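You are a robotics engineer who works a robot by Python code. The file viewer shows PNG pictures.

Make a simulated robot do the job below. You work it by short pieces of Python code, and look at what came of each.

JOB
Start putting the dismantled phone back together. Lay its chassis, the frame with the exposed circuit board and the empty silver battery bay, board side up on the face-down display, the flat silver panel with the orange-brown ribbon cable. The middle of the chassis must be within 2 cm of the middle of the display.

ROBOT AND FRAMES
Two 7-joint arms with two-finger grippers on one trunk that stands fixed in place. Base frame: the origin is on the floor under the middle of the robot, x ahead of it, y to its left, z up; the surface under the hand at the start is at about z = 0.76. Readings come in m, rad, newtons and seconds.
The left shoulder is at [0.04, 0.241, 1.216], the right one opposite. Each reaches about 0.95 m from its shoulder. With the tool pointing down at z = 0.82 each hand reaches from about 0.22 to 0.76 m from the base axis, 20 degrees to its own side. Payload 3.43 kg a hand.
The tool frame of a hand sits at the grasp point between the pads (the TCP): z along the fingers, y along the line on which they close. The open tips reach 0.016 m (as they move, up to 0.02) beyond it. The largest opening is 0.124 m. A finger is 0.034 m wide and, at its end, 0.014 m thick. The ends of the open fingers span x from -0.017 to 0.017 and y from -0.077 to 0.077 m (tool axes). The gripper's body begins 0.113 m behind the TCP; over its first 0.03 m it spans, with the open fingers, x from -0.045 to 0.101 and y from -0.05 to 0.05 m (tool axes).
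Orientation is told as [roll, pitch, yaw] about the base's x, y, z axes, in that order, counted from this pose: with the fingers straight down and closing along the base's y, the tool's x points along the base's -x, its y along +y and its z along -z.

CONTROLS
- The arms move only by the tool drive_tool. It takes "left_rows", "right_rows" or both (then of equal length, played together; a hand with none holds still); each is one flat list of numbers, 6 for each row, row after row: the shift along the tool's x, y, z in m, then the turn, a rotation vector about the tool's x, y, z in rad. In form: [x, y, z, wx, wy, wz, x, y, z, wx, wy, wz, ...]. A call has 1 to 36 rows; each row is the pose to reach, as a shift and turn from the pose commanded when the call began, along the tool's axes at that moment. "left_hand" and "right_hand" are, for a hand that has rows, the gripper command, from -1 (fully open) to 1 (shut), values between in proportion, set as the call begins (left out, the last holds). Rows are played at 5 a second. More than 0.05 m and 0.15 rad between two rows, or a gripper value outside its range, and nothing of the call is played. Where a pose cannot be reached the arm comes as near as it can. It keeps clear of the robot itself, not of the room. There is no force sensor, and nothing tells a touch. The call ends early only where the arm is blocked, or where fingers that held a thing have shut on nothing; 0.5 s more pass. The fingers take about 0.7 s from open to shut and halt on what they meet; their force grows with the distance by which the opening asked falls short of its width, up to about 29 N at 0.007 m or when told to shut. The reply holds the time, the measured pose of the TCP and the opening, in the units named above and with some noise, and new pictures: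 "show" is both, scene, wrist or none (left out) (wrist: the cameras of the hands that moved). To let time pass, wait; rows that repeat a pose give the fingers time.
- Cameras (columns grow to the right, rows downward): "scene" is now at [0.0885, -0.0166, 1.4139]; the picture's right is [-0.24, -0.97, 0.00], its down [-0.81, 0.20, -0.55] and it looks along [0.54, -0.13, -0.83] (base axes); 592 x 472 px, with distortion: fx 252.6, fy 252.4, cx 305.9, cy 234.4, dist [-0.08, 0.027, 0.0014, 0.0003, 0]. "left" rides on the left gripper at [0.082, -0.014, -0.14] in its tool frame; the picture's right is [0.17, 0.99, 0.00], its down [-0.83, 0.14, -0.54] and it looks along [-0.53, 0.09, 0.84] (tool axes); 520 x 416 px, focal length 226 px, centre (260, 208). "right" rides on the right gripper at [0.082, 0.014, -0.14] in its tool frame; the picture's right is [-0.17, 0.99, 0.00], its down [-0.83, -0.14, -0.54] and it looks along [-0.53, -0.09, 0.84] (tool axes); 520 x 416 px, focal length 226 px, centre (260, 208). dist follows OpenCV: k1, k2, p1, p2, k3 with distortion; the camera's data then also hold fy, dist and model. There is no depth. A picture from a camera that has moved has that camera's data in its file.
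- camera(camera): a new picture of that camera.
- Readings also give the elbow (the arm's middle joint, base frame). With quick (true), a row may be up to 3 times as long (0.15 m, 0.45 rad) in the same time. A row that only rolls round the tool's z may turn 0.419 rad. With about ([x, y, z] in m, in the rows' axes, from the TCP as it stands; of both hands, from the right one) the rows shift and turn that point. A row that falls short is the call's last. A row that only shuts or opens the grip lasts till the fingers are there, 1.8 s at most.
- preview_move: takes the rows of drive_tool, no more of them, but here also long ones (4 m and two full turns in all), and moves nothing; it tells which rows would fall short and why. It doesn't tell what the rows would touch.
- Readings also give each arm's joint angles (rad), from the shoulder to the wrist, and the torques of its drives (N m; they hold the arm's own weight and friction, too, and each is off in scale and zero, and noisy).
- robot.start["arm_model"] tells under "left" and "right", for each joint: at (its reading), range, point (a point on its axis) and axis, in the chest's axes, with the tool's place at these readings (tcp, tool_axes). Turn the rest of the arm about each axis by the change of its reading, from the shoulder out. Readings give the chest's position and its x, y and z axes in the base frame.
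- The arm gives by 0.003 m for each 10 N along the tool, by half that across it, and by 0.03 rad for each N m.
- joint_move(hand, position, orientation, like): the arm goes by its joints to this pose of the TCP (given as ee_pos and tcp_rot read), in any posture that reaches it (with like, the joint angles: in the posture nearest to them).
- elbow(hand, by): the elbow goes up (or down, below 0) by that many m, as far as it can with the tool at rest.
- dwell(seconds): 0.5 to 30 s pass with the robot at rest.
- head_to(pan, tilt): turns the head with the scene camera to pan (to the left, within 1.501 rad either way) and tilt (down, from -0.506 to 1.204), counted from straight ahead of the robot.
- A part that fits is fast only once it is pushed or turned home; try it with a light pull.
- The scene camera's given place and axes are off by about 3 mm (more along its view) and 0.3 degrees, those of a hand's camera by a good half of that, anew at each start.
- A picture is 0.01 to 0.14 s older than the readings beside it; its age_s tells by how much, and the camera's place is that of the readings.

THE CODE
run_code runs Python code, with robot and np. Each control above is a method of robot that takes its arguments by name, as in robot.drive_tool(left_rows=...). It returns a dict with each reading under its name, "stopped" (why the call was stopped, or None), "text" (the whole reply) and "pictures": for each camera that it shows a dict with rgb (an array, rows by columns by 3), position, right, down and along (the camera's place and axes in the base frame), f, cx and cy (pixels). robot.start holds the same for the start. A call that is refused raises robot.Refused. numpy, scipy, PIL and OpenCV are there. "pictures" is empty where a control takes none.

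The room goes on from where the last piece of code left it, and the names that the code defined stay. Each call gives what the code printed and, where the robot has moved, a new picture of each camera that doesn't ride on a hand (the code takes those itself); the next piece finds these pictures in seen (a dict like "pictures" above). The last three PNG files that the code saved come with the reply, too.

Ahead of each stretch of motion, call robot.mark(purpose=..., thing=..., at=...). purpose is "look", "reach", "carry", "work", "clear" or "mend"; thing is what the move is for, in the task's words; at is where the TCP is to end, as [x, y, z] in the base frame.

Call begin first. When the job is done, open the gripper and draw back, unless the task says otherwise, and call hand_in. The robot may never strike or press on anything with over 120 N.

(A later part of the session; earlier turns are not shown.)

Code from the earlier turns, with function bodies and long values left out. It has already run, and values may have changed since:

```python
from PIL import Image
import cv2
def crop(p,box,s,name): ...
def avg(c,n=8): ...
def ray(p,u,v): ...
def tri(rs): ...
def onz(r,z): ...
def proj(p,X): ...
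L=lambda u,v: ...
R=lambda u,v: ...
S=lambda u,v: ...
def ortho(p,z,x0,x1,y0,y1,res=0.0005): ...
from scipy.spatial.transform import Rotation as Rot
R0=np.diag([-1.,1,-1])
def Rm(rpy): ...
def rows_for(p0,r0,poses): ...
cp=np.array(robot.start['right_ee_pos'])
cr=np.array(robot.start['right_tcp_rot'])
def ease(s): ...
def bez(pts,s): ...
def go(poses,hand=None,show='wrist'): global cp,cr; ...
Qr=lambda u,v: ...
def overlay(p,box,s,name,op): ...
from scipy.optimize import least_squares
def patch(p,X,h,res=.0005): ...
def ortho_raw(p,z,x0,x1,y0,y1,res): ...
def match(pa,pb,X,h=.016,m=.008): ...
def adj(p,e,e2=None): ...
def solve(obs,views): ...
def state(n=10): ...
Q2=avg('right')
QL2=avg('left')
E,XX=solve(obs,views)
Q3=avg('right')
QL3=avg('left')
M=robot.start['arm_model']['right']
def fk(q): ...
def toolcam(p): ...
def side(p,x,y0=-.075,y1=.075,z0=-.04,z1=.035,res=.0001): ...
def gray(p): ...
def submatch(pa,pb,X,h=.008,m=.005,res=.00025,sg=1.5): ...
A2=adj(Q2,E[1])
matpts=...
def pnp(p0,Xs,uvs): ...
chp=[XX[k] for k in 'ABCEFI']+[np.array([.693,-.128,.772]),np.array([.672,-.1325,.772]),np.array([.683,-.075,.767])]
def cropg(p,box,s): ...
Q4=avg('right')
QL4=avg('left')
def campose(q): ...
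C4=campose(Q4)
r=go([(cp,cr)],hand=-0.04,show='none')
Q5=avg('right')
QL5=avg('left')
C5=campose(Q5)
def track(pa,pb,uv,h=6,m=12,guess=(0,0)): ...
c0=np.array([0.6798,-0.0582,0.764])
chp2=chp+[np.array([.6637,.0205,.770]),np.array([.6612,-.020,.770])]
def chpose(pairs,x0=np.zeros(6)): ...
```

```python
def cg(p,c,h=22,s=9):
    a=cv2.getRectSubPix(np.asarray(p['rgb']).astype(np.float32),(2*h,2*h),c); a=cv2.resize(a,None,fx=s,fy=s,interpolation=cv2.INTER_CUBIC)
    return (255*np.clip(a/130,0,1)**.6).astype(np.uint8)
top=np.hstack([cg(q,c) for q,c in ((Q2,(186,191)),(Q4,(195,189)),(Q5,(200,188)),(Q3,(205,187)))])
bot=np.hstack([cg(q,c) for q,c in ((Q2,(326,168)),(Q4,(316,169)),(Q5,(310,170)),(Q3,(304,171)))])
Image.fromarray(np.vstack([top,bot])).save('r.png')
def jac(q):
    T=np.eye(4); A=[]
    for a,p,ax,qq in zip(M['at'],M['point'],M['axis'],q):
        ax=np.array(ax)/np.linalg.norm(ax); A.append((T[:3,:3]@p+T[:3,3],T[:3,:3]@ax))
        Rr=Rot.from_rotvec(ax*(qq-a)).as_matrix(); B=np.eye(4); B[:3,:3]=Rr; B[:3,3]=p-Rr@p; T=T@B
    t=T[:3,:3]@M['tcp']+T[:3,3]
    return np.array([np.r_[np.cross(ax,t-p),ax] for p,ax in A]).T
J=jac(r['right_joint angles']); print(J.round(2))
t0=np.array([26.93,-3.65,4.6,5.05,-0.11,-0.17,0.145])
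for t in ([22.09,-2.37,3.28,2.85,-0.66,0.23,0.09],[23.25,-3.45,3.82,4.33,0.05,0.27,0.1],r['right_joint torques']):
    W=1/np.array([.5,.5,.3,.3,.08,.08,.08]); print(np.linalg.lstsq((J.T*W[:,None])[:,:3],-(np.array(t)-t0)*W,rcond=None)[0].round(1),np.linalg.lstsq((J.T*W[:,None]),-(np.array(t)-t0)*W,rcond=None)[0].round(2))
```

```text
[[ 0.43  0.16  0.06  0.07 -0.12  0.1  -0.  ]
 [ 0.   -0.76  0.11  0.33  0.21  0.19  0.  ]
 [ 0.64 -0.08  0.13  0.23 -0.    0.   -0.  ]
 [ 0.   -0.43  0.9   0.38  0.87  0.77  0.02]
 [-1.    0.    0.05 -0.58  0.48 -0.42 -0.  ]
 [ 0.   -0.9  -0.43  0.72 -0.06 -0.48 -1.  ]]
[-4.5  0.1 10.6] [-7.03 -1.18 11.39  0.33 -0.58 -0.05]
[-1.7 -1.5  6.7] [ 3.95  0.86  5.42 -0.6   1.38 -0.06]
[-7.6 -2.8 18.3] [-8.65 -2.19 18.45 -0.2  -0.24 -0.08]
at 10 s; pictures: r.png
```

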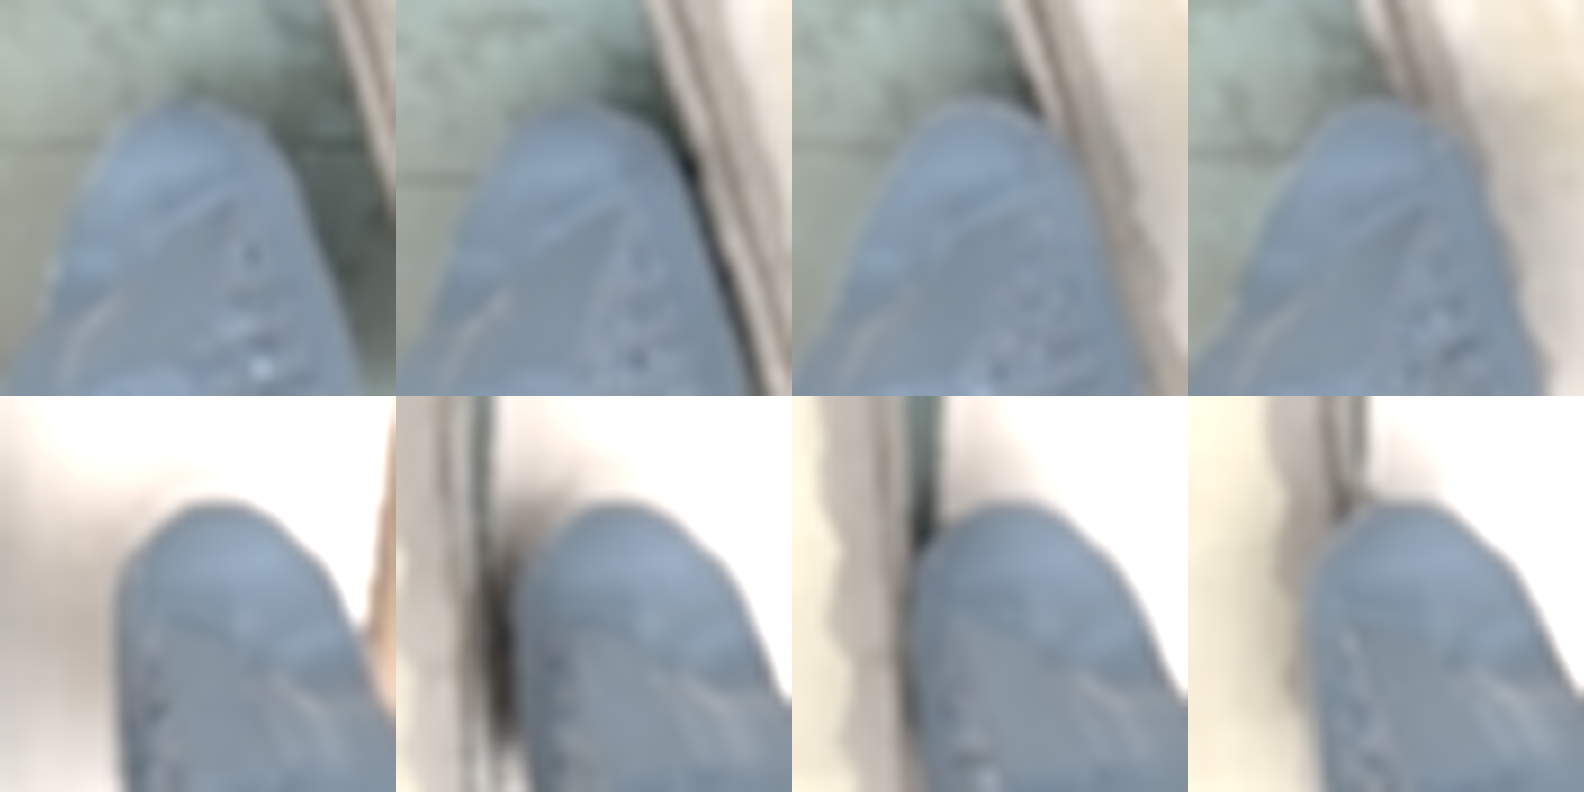

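```python
robot.mark(purpose='mend',thing='phone chassis',at=[0.680,-0.059,0.782])
op=lambda w:1-2*w/0.124
r=go([(cp+[0,0,-0.001],cr)],hand=op(0.070),show='none')
def check(r,x0=np.zeros(6)):
    print(cp,fk(r['right_joint angles']).round(4))
    W=1/np.array([.5,.5,.3,.3,.08,.08,.08]); print('F',np.linalg.lstsq((J.T*W[:,None])[:,:3],-(np.array(r['right_joint torques'])-t0)*W,rcond=None)[0].round(1))
    q=avg('right'); ql=avg('left'); C=campose(q)
    Image.fromarray(cropg(q,(175,140,345,240),9)).save('r.png')
    Image.fromarray(np.vstack([cropg(a,(145,205,255,265),11) for a in (QL4,ql)])).save('l.png')
    x=chpose([(A2,C),(adj(QL2,E[0]),dict(adj(QL2,E[0]),rgb=ql['rgb']))],x0)
    return q,ql,C,x
Q6,QL6,C6,x6=check(r)
```

```text
stopped in row 1 (right hand): the arm was blocked; the commanded pose is now the measured one {'clock': 10.5, 'right_ee_pos': [0.6815, -0.0581, 0.7832], 'right_tcp_rot': [-0.032, -0.003, 1.438], 'right_opening': 0.0706, 'right_joint angles': [1.114, -0.04, -0.951, 0.597, 1.346, -1.785, -0.367], 'right_joint torques': [23.01, -2.31, 4.09, 3.9, -0.07, -0.11, 0.19], 'right_elbow': [0.3777, -0.2016, 1.0701], "right joints allow a turn about the tool's z of": [3.316, -2.618]}
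[ 0.6789    -0.0589     0.7786879] [ 0.6824 -0.0586  0.7838]
F [-0.4 -0.1  6. ]
14 [-0.0007 -0.     -0.0024] 0.076
21 [ 0.0017  0.0005  0.0006  0.0038  0.0085 -0.0015] 0.11
at 11 s; pictures: scene, r.png, l.png
```

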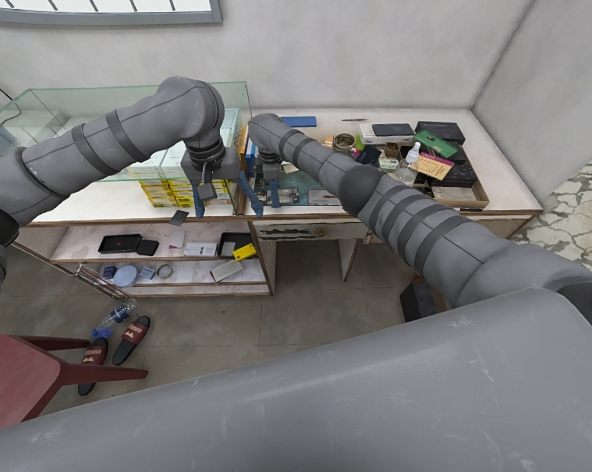

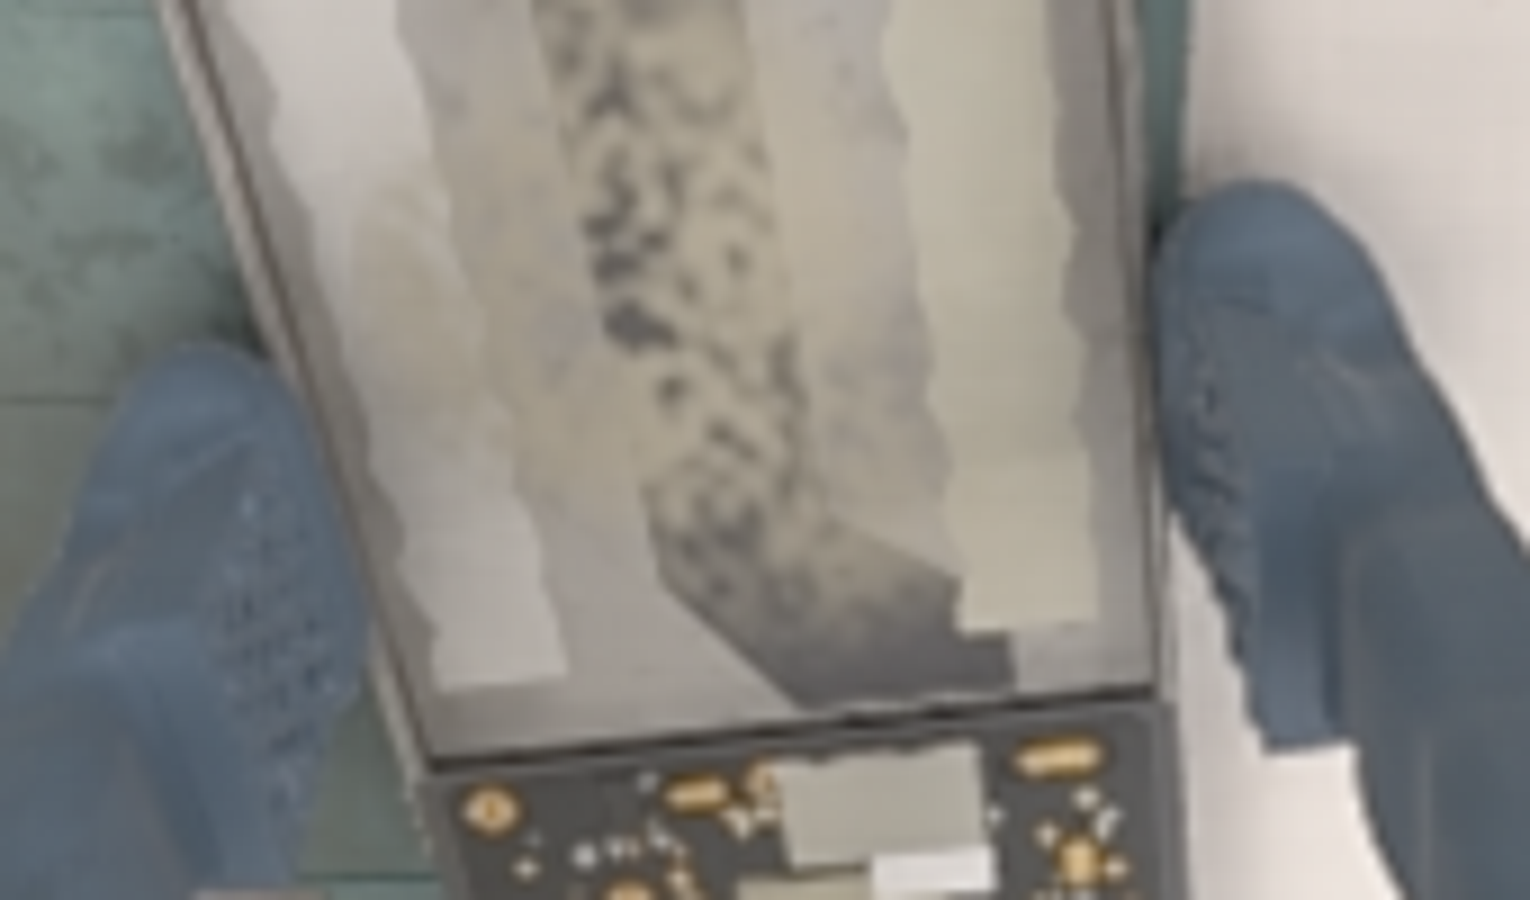

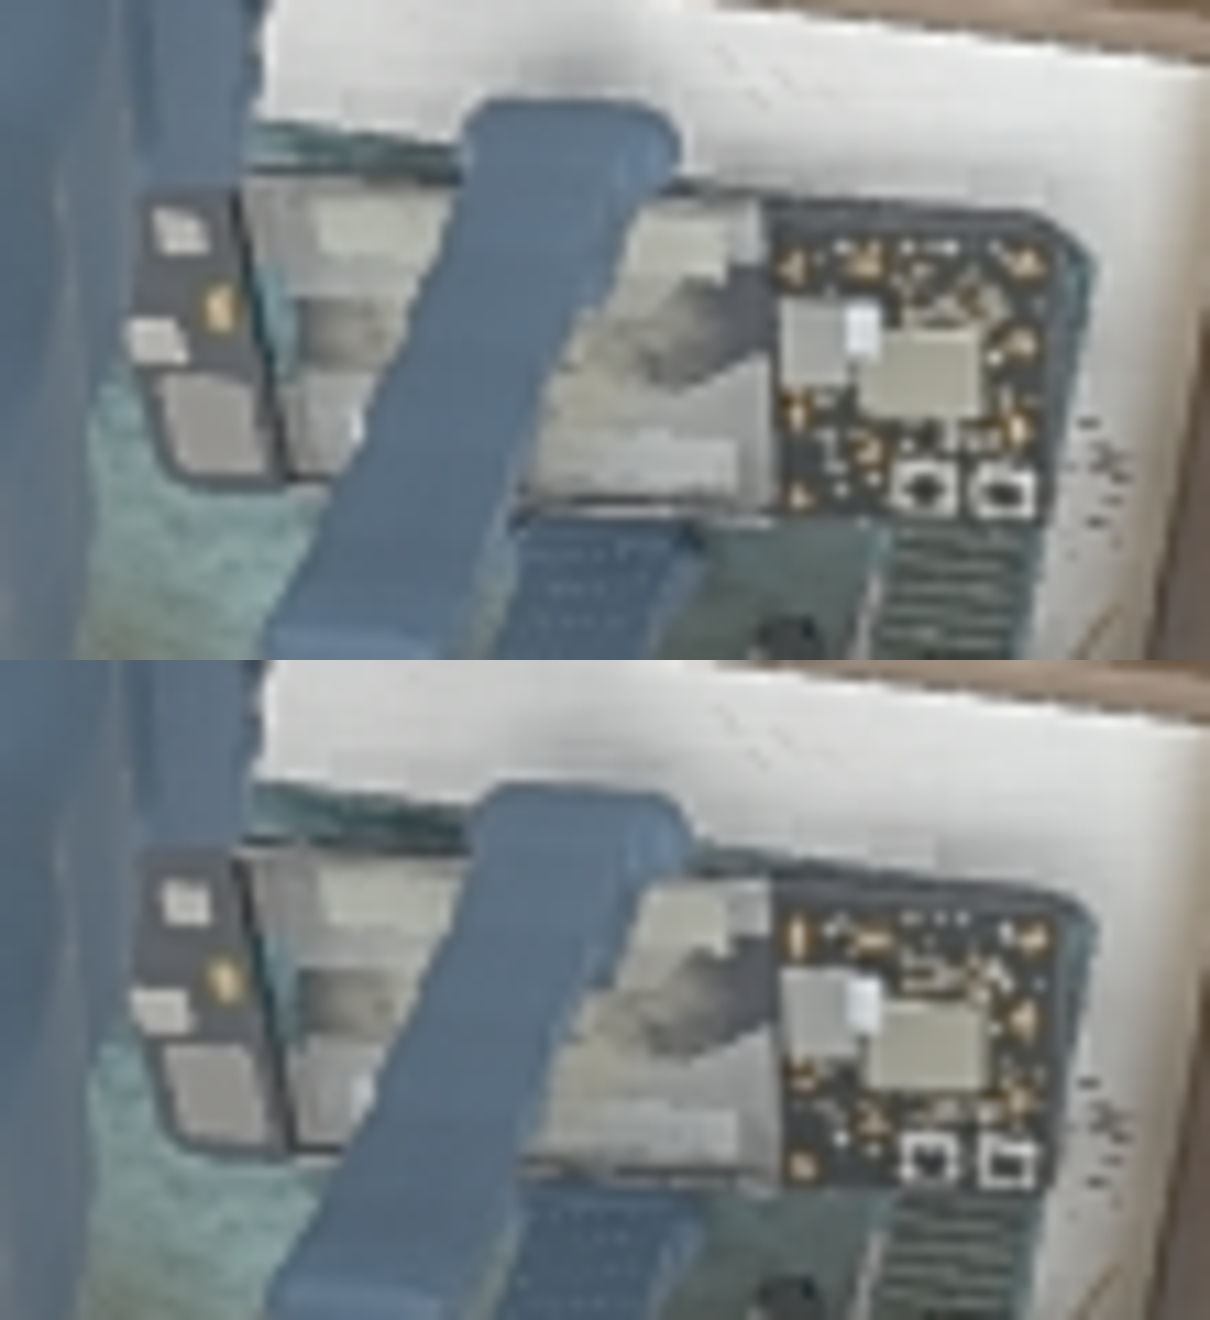

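```python
cp=np.array([0.6818,-0.0583,0.7834]); cr=np.array([-0.032,-0.003,1.438])
robot.mark(purpose='reach',thing='phone chassis',at=[float(v) for v in cp])
r=go([(cp,cr)],hand=op(0.0668),show='none')
Q7,QL7,C7,x7=check(r)
```

```text
None {'clock': 11.7, 'right_ee_pos': [0.6809, -0.0581, 0.7853], 'right_tcp_rot': [-0.034, -0.005, 1.438], 'right_opening': 0.0689, 'right_joint angles': [1.112, -0.033, -0.949, 0.618, 1.351, -1.798, -0.353], 'right_joint torques': [20.77, -1.87, 3.63, 2.99, -0.56, 0.78, 0.06], 'right_elbow': [0.3767, -0.2077, 1.0689], "right joints allow a turn about the tool's z of": [3.316, -2.618]}
[ 0.6818 -0.0583  0.7834] [ 0.6822 -0.0582  0.7871]
F [-6.9 -1.4 13.8]
14 [-0.0018  0.0006  0.0003] 0.057
21 [ 0.0012  0.0013  0.002   0.0124  0.0551 -0.0013] 0.12
at 12 s; pictures: scene, r.png, l.png
```

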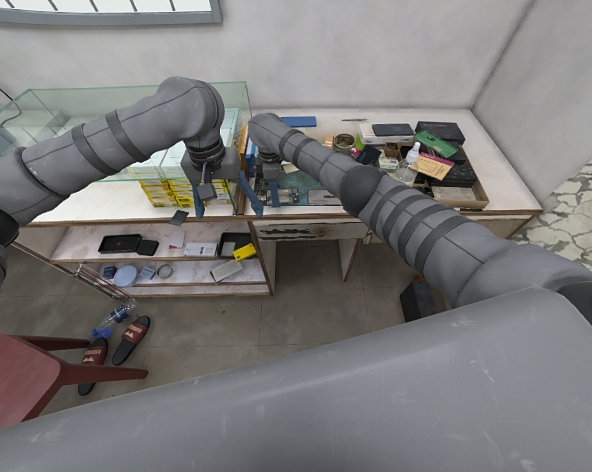

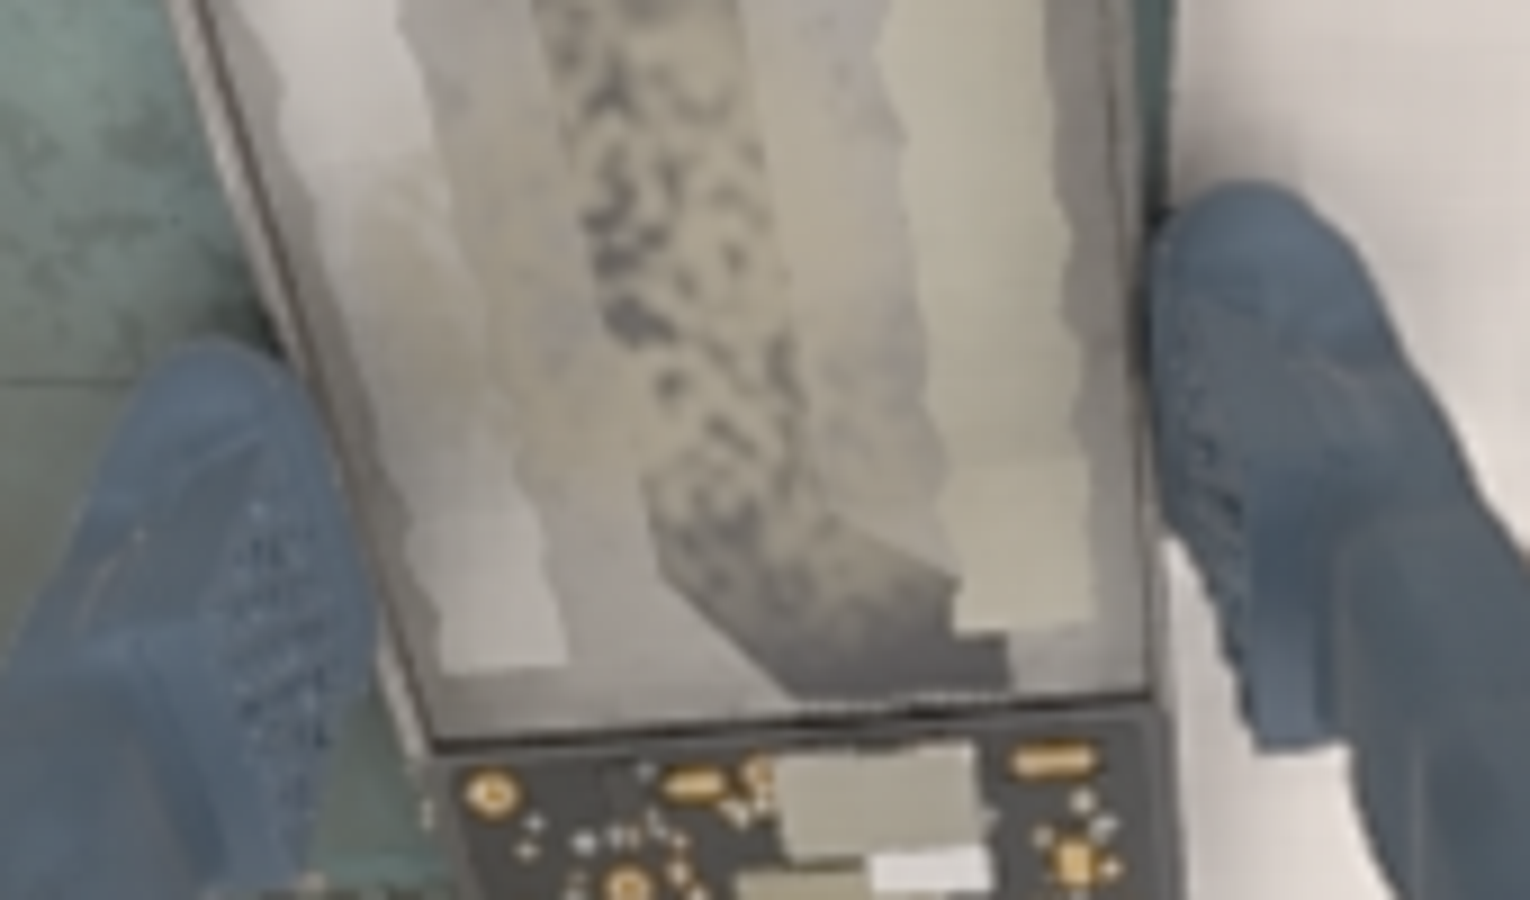

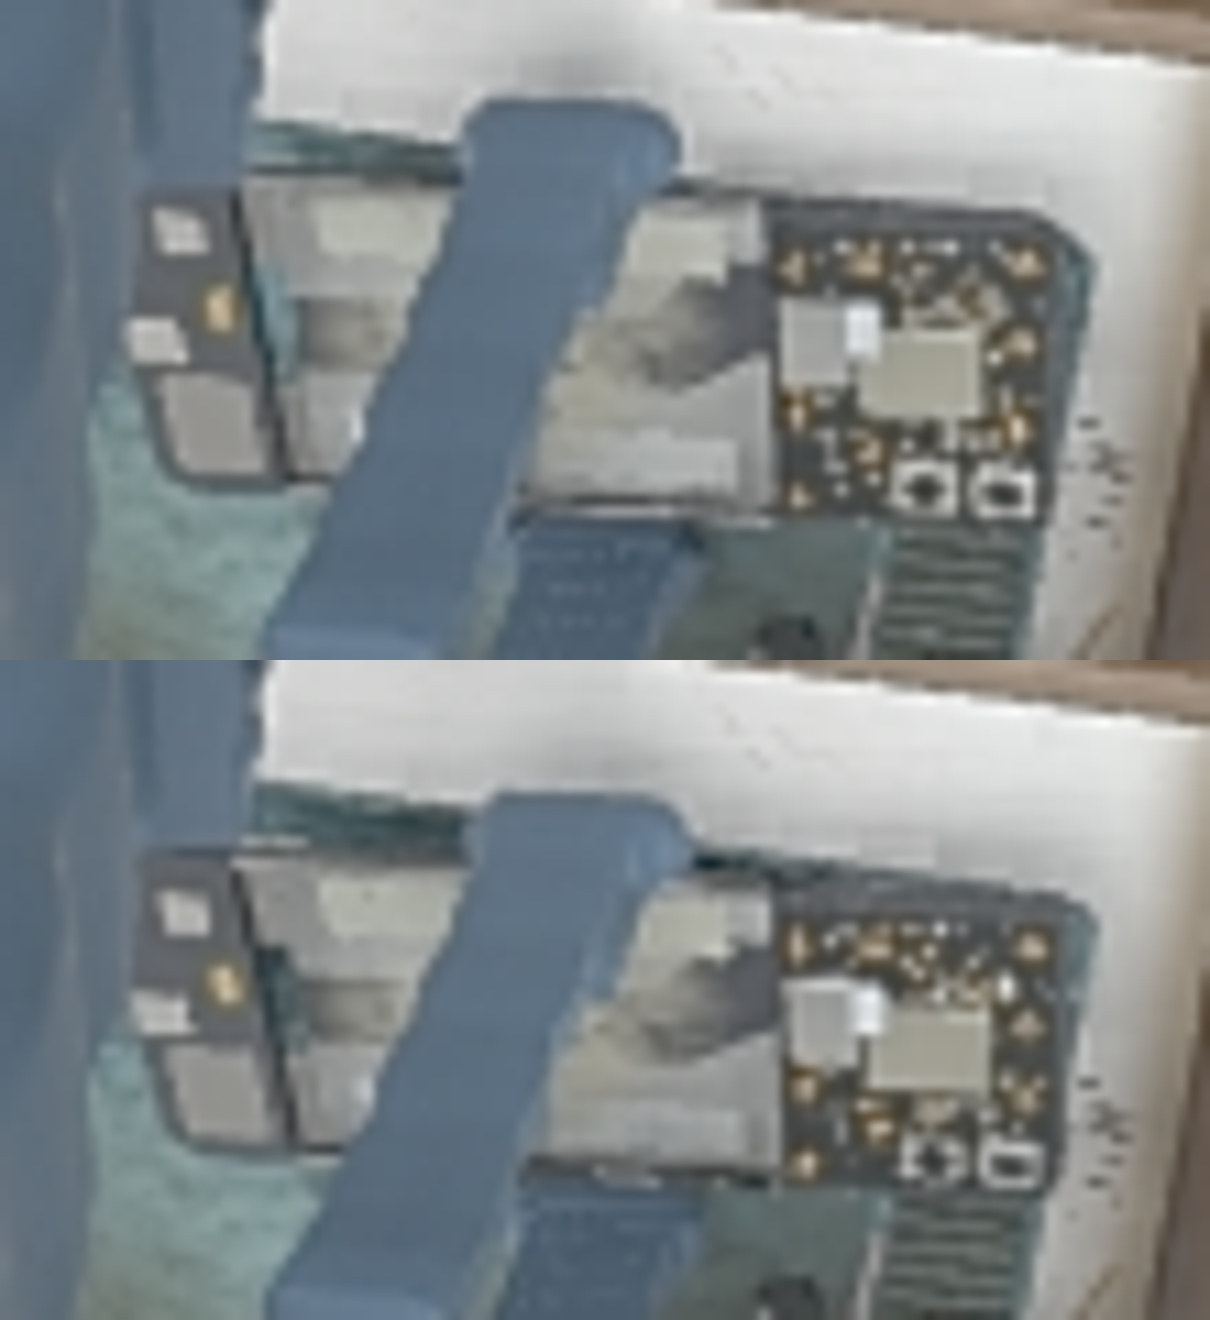

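```python
QLs=[QL2,QL3,QL4,QL5,QL6,QL7]; Qs=[Q2,Q3,Q4,Q5,Q6,Q7]
Image.fromarray(np.hstack([cropg(q,(135,205,235,375),5) for q in (QL2,QL4,QL7)])).save('l.png')
qs=[[1.126,-0.051,-0.946,0.567,1.367,-1.808,-0.372],[1.138,-0.059,-0.939,0.546,1.374,-1.81,-0.384],[1.129,-0.059,-0.946,0.538,1.358,-1.784,-0.396],[1.122,-0.047,-0.948,0.581,1.354,-1.796,-0.37],[1.114,-0.04,-0.951,0.597,1.346,-1.785,-0.367],[1.112,-0.033,-0.949,0.618,1.351,-1.798,-0.353]]
def fkT(q):
    T=np.eye(4)
    for a,p,ax,qq in zip(M['at'],M['point'],M['axis'],q):
        ax=np.array(ax)/np.linalg.norm(ax); Rr=Rot.from_rotvec(ax*(qq-a)).as_matrix(); A=np.eye(4); A[:3,:3]=Rr; A[:3,3]=p-Rr@p; T=T@A
    return T[:3,:3]@M['tcp']+T[:3,3]+[0,0,1.216],T[:3,:3]@np.array(M['tool_axes']).T
AL=adj(QL2,E[0])
# far features seen by the wrist camera give its true rotation
g2=gray(Q2); mask=np.zeros(g2.shape,np.uint8); mask[5:340,385:515]=1
far=cv2.goodFeaturesToTrack(g2,25,.02,10,mask=mask,blockSize=7)[:,0]+.5
farX=[onz(ray(A2,*uv),0.1) for uv in far]
TC=toolcam(Q2)
def truepose(q):
    B=adj(q,E[1]); Xs=[];uv=[]
    for X in matpts:
        Y,c=submatch(A2,B,X,h=.006)
        if c>.8: Xs.append(X); uv.append(proj(B,Y))
    for X,u in zip(farX,far):
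        w,c=track(Q2,q,u)
        if c>.93 and 8<w[0]<512 and w[1]>8: Xs.append(X); uv.append(w)
    f=lambda e:(np.array(proj(adj(B,e),np.array(Xs))).T-np.array(uv)).ravel()
    so=least_squares(f,np.zeros(6),loss='soft_l1',f_scale=.2); c=adj(B,so.x)
    Bc=np.stack([c['right'],c['down'],c['along']],1); Bt=np.stack([TC['right'],TC['down'],TC['along']],1)
    Rt=Bc@Bt.T; return c,c['position']-Rt@TC['position'],Rot.from_matrix(Rt@R0).as_euler('xyz'),len(Xs),np.median(abs(so.fun))
Cs=[]
for i,(ql,q,qq) in enumerate(zip(QLs,Qs,qs)):
    t,Rr=fkT(qq); c,tt,rr,n,e=truepose(q); Cs.append(c)
    print(i+2,'fk',t.round(4),Rot.from_matrix(Rr@R0).as_euler('xyz').round(3),'vision',tt.round(4),rr.round(3),n,round(e,2))
    print('   knuckle pred',np.round(proj(AL,t+Rr@[0,.052,-.105]),1),'seen',track(QL2,ql,(177,277),h=9)[0].round(1),end=' ')
    chpose([(A2,c),(AL,dict(AL,rgb=ql['rgb']))])
Image.fromarray(np.hstack([cropg(q,(0,0,520,416),2) for q in (Q4,Q7)])).save('r.png')
```

```text
2 fk [ 0.6792 -0.0593  0.786 ] [-6.000e-03  1.000e-03  1.438e+00] vision [ 0.6784 -0.0585  0.7849] [-0.005  0.002  1.44 ] 40 0.03
   knuckle pred [175.6 265. ] seen [177. 277.] 22 [ 0.     -0.      0.      0.0002  0.0002  0.0002] 0.03
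3 fk [ 0.6809 -0.0581  0.7904] [-1.00e-03 -5.00e-03  1.44e+00] vision [ 0.6796 -0.0579  0.7892] [-1.000e-03 -3.000e-03  1.442e+00] 35 0.11
   knuckle pred [175.2 268.8] seen [176.  280.6] 22 [-0.0003 -0.0002  0.0001 -0.0056 -0.0093  0.0043] 0.08
4 fk [ 0.6806 -0.0602  0.782 ] [-0.007 -0.002  1.437] vision [ 0.6799 -0.059   0.782 ] [-7.000e-03 -1.000e-03  1.439e+00] 36 0.1
   knuckle pred [175.9 263.5] seen [177.2 276.1] 22 [-0.0002 -0.      0.0001  0.0009  0.0013  0.0043] 0.05
5 fk [ 0.6818 -0.0585  0.7861] [-2.200e-02 -1.000e-03  1.438e+00] vision [ 0.6806 -0.058   0.7866] [-2.20e-02 -1.00e-03  1.44e+00] 37 0.12
   knuckle pred [176.5 265.1] seen [177.5 277.6] 22 [ 0.0014  0.0005  0.0019  0.0091  0.0581 -0.0003] 0.13
6 fk [ 0.6824 -0.0586  0.7838] [-0.032 -0.004  1.437] vision [ 0.6809 -0.0579  0.7829] [-0.031 -0.003  1.44 ] 33 0.12
   knuckle pred [176.9 263.3] seen [178.  275.5] 21 [0.0017 0.0004 0.0003 0.0006 0.0048 0.0002] 0.13
7 fk [ 0.6822 -0.0582  0.7871] [-0.034 -0.006  1.437] vision [ 0.6803 -0.0574  0.786 ] [-0.032 -0.004  1.439] 32 0.11
   knuckle pred [176.3 264.8] seen [178.  276.4] 21 [ 0.0012  0.0012  0.0019  0.0108  0.0548 -0.0011] 0.14
at 12 s; pictures: l.png
```

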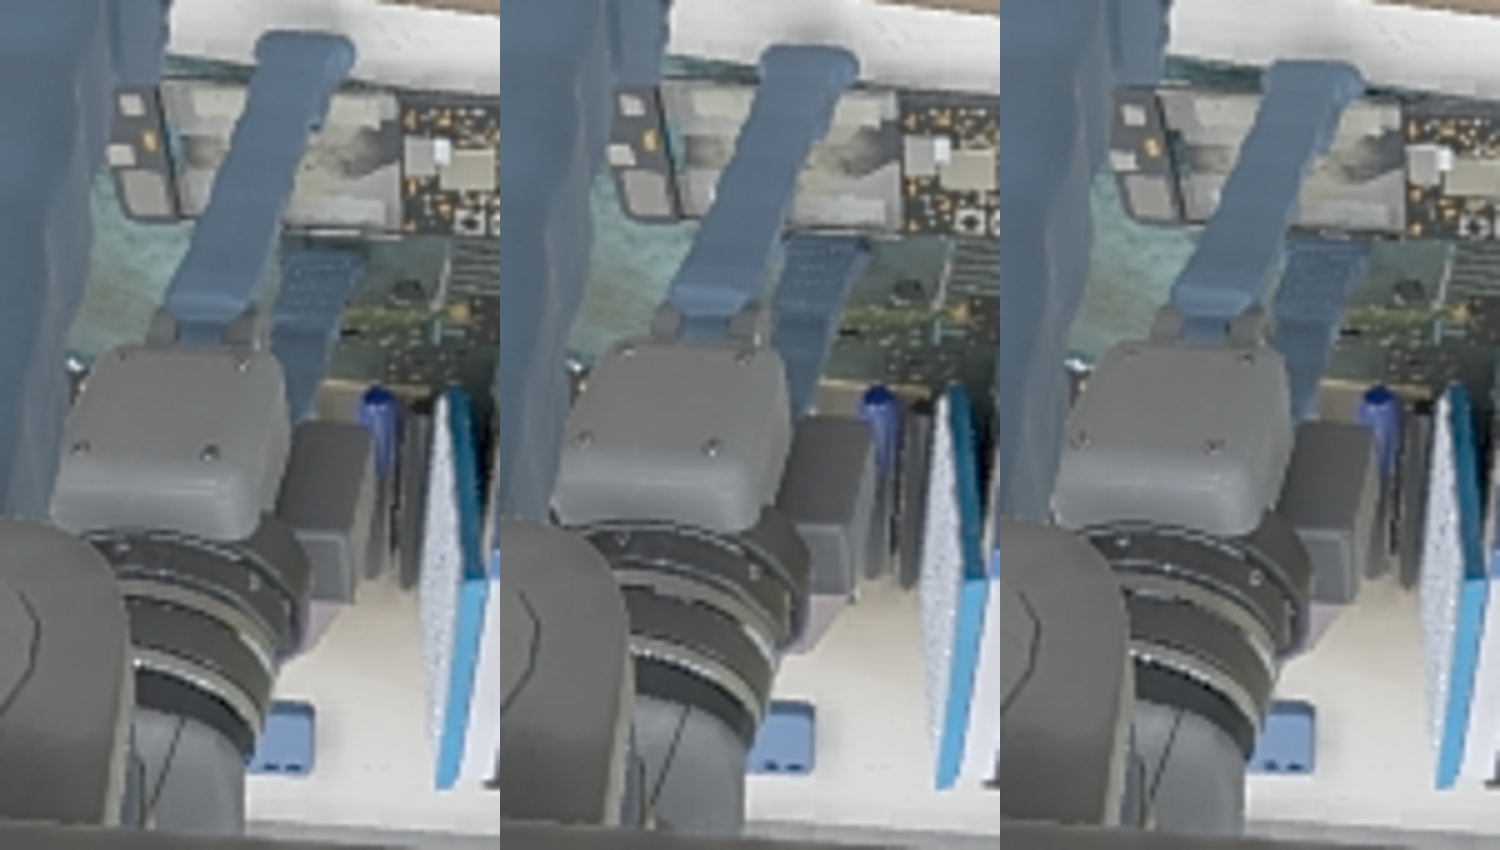

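```python
def check(r,x0=np.zeros(6)):
    W=1/np.array([.5,.5,.3,.3,.08,.08,.08]); print('cmd',cp,'fk',fk(r['right_joint angles']).round(4),'F',np.linalg.lstsq((J.T*W[:,None])[:,:3],-(np.array(r['right_joint torques'])-t0)*W,rcond=None)[0].round(1))
    q=avg('right',3); ql=avg('left',3); c,tt,rr,n,e=truepose(q)
    Image.fromarray(cropg(q,(175,140,345,240),9)).save('r.png')
    Image.fromarray(np.vstack([cropg(a,(145,205,255,265),11) for a in (QL4,ql)])).save('l.png')
    x=chpose([(A2,c),(AL,dict(AL,rgb=ql['rgb']))],x0)
    print('vision',tt.round(4),rr.round(3),n,'far level',round(tt[2]-.039*rr[0]-(x[2]-.0355*x[4]),4),'near level',round(tt[2]+.039*rr[0]-(x[2]+.0355*x[4]),4))
    return q,ql,c,x
robot.mark(purpose='mend',thing='phone chassis',at=[0.682,-0.058,0.782])
r=go([([0.682,-0.058,0.783],[-0.012,-0.001,1.438]),([0.682,-0.058,0.7815],[0.004,0,1.438])],hand=op(0.074),show='none')
Q8,QL8,C8,x8=check(r)
```

```text
None {'clock': 12.7, 'right_ee_pos': [0.6839, -0.0581, 0.7821], 'right_tcp_rot': [0.001, 0.003, 1.436], 'right_opening': 0.0732, 'right_joint angles': [1.161, -0.101, -0.942, 0.436, 1.349, -1.752, -0.447], 'right_joint torques': [20.49, -3.63, 2.94, 2.65, 0.06, 0.25, 0.03], 'right_elbow': [0.3805, -0.1789, 1.0878], "right joints allow a turn about the tool's z of": [3.491, -2.443]}
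cmd [ 0.682  -0.058   0.7815] fk [ 0.6837 -0.0576  0.7831] F [-1.6 -1.4 11.8]
15 [0.0023 0.0011 0.0066 0.0183 0.1708 0.0024] 0.1
vision [ 0.6826 -0.0575  0.7828] [1.000e-03 3.000e-03 1.439e+00] 35 far level 0.7822 near level 0.7701
at 13 s; pictures: scene, r.png, l.png
```

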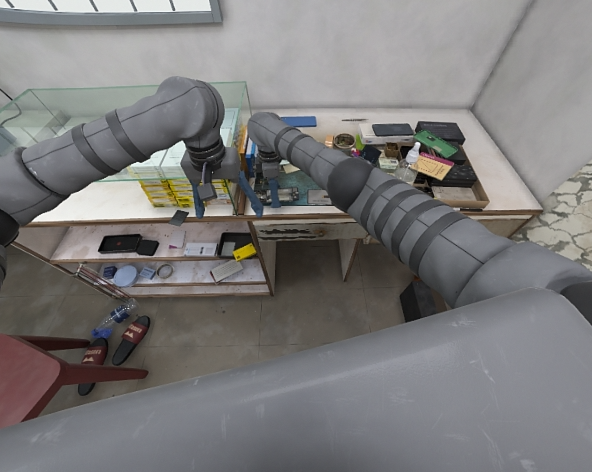

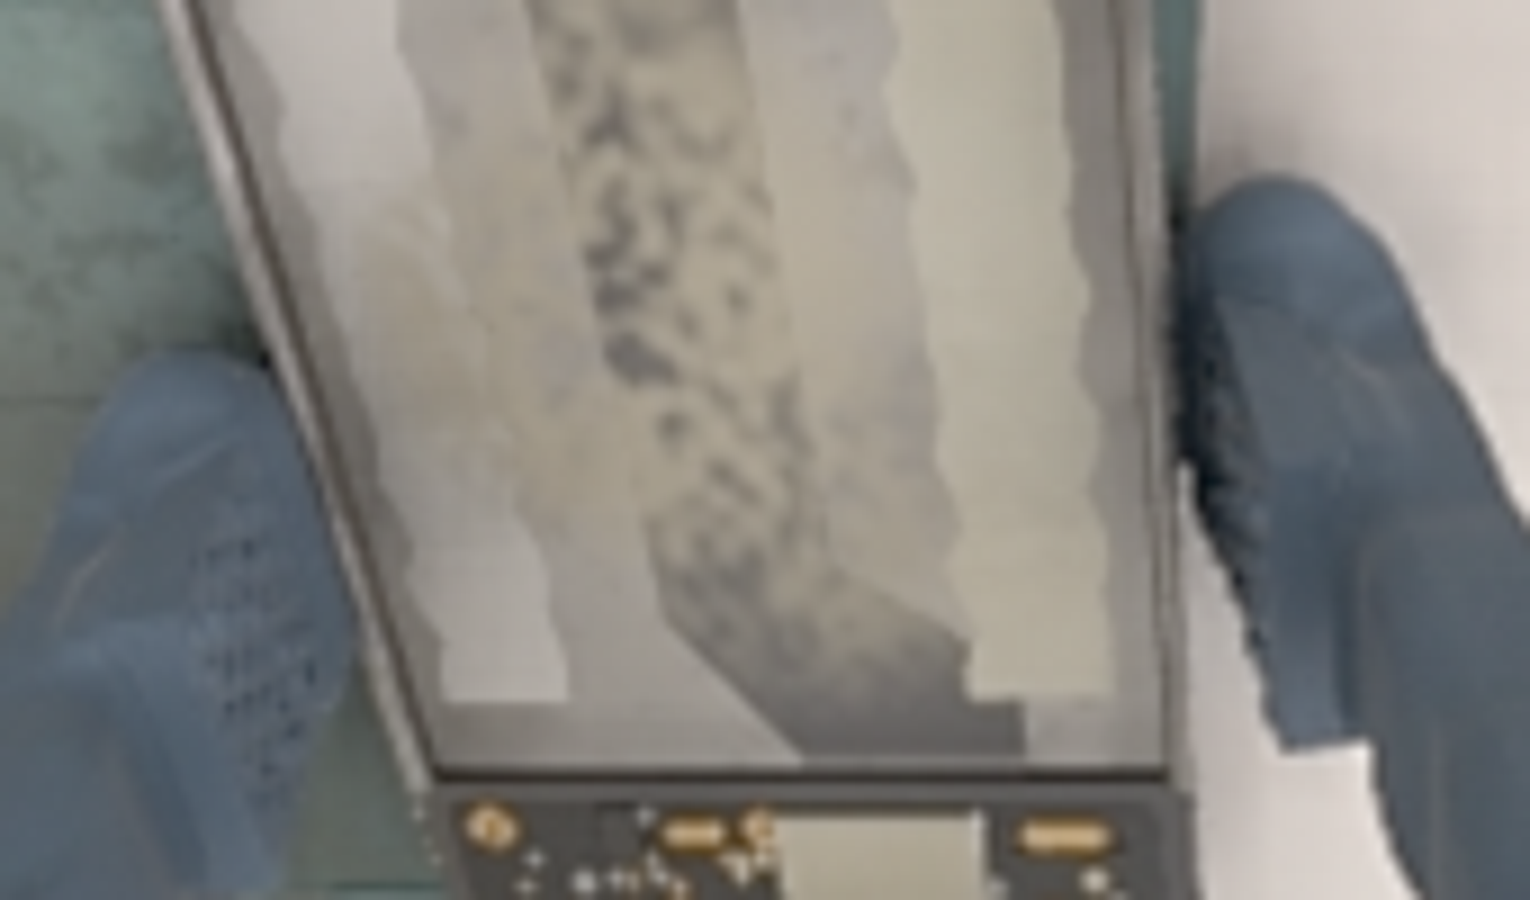

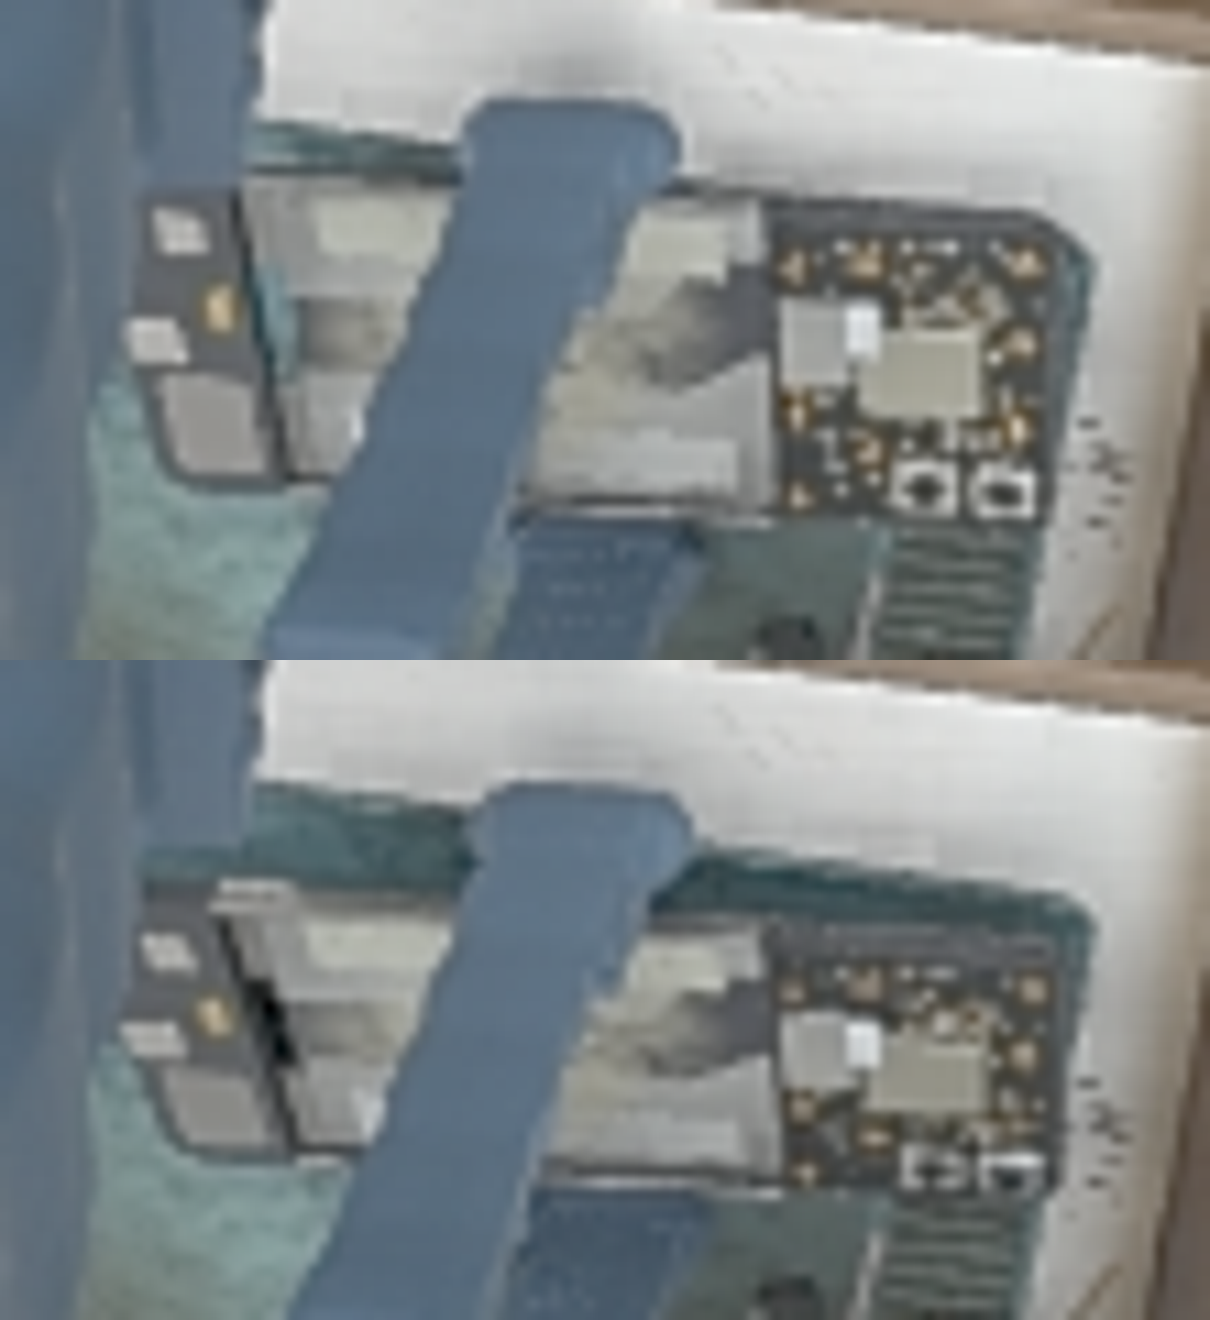

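```python
robot.mark(purpose='mend',thing='phone chassis',at=[0.682,-0.058,0.782])
r=go([(cp+[0,0,0.0005],cr)],hand=op(0.0695),show='none')
Q9,QL9,C9,x9=check(r,x8)
```

```text
None {'clock': 13.4, 'right_ee_pos': [0.6841, -0.0579, 0.7823], 'right_tcp_rot': [0.007, -0.001, 1.437], 'right_opening': 0.0707, 'right_joint angles': [1.169, -0.11, -0.941, 0.408, 1.351, -1.745, -0.463], 'right_joint torques': [21.73, -4.18, 3.36, 3.2, 0.1, 0.05, 0.02], 'right_elbow': [0.3788, -0.1748, 1.0939], "right joints allow a turn about the tool's z of": [3.491, -2.443]}
cmd [ 0.682 -0.058  0.782] fk [ 0.6837 -0.0583  0.7827] F [-0.3 -1.1  8.8]
20 [ 0.0026  0.0011  0.0005 -0.0023  0.0018 -0.0015] 0.14
vision [ 0.6828 -0.0573  0.7828] [0.007 0.002 1.438] 35 far level 0.7821 near level 0.7825
at 13 s; pictures: scene, r.png, l.png
```

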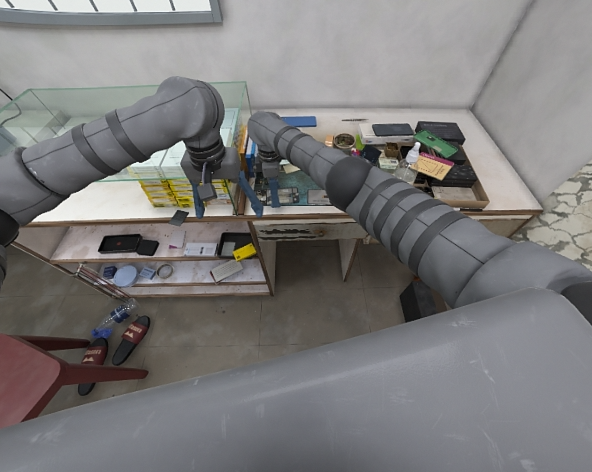

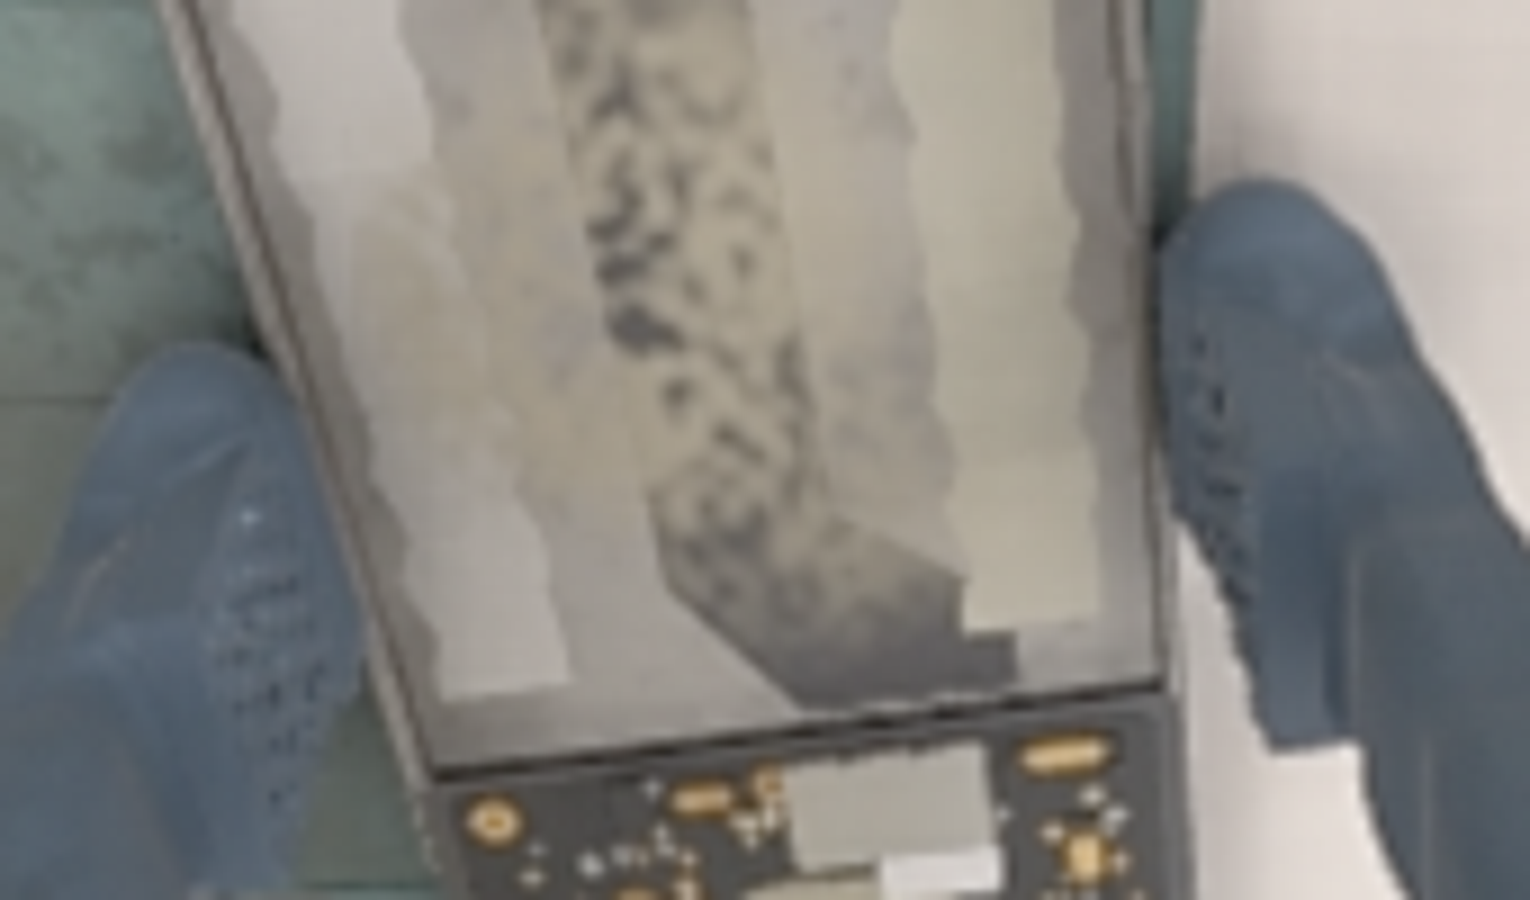

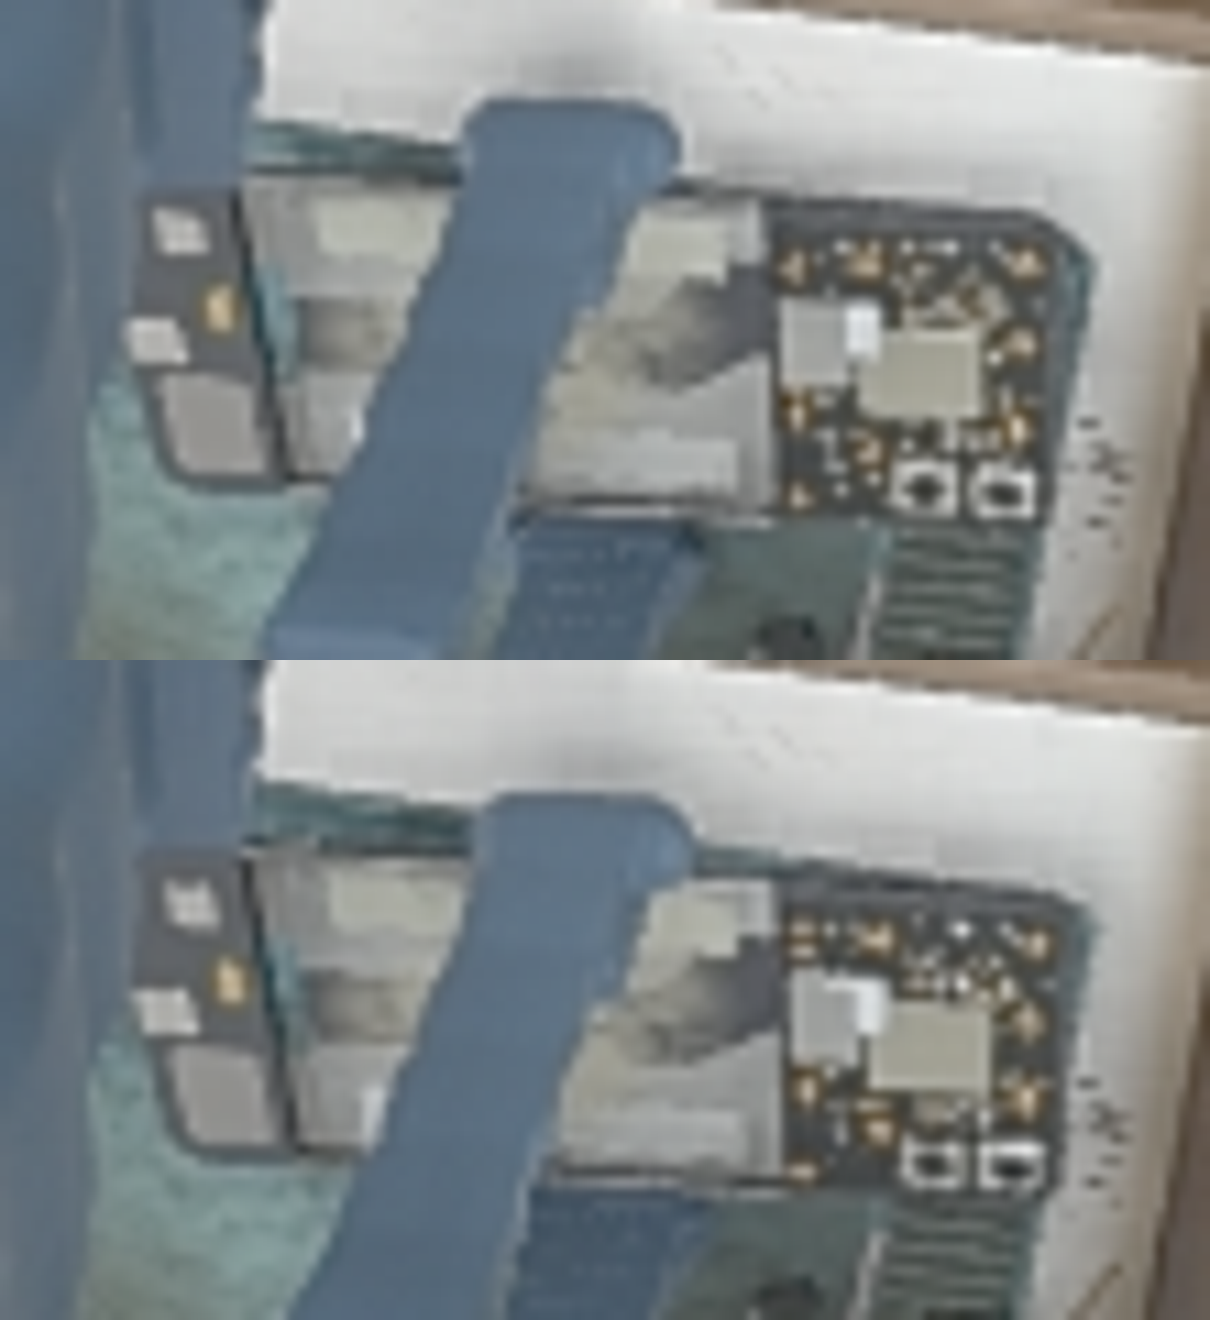

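```python
robot.mark(purpose='carry',thing='phone chassis',at=[0.682,-0.058,0.797])
r=go([(cp+[0,0,d],cr) for d in (0.003,0.009,0.015)],show='none')
Q10,QL10,C10,x10=check(r,x9+[0,0,.013,0,0,0])
```

```text
None {'clock': 14.5, 'right_ee_pos': [0.6799, -0.0594, 0.7948], 'right_tcp_rot': [0.017, 0.001, 1.437], 'right_opening': 0.0691, 'right_joint angles': [1.161, -0.084, -0.923, 0.485, 1.375, -1.82, -0.405], 'right_joint torques': [27.99, -3.24, 4.43, 5.3, 0.03, -0.24, 0.14], 'right_elbow': [0.3808, -0.1906, 1.0886], "right joints allow a turn about the tool's z of": [3.316, -2.618]}
cmd [ 0.682 -0.058  0.797] fk [ 0.6811 -0.0584  0.7951] F [ 0.8  0.1 -1.7]
15 [ 0.0002  0.0019  0.0021  0.0213 -0.0309  0.0185] 0.17
vision [ 0.6803 -0.0582  0.794 ] [0.018 0.002 1.437] 36 far level 0.7901 near level 0.7937
at 14 s; pictures: scene, r.png, l.png
```

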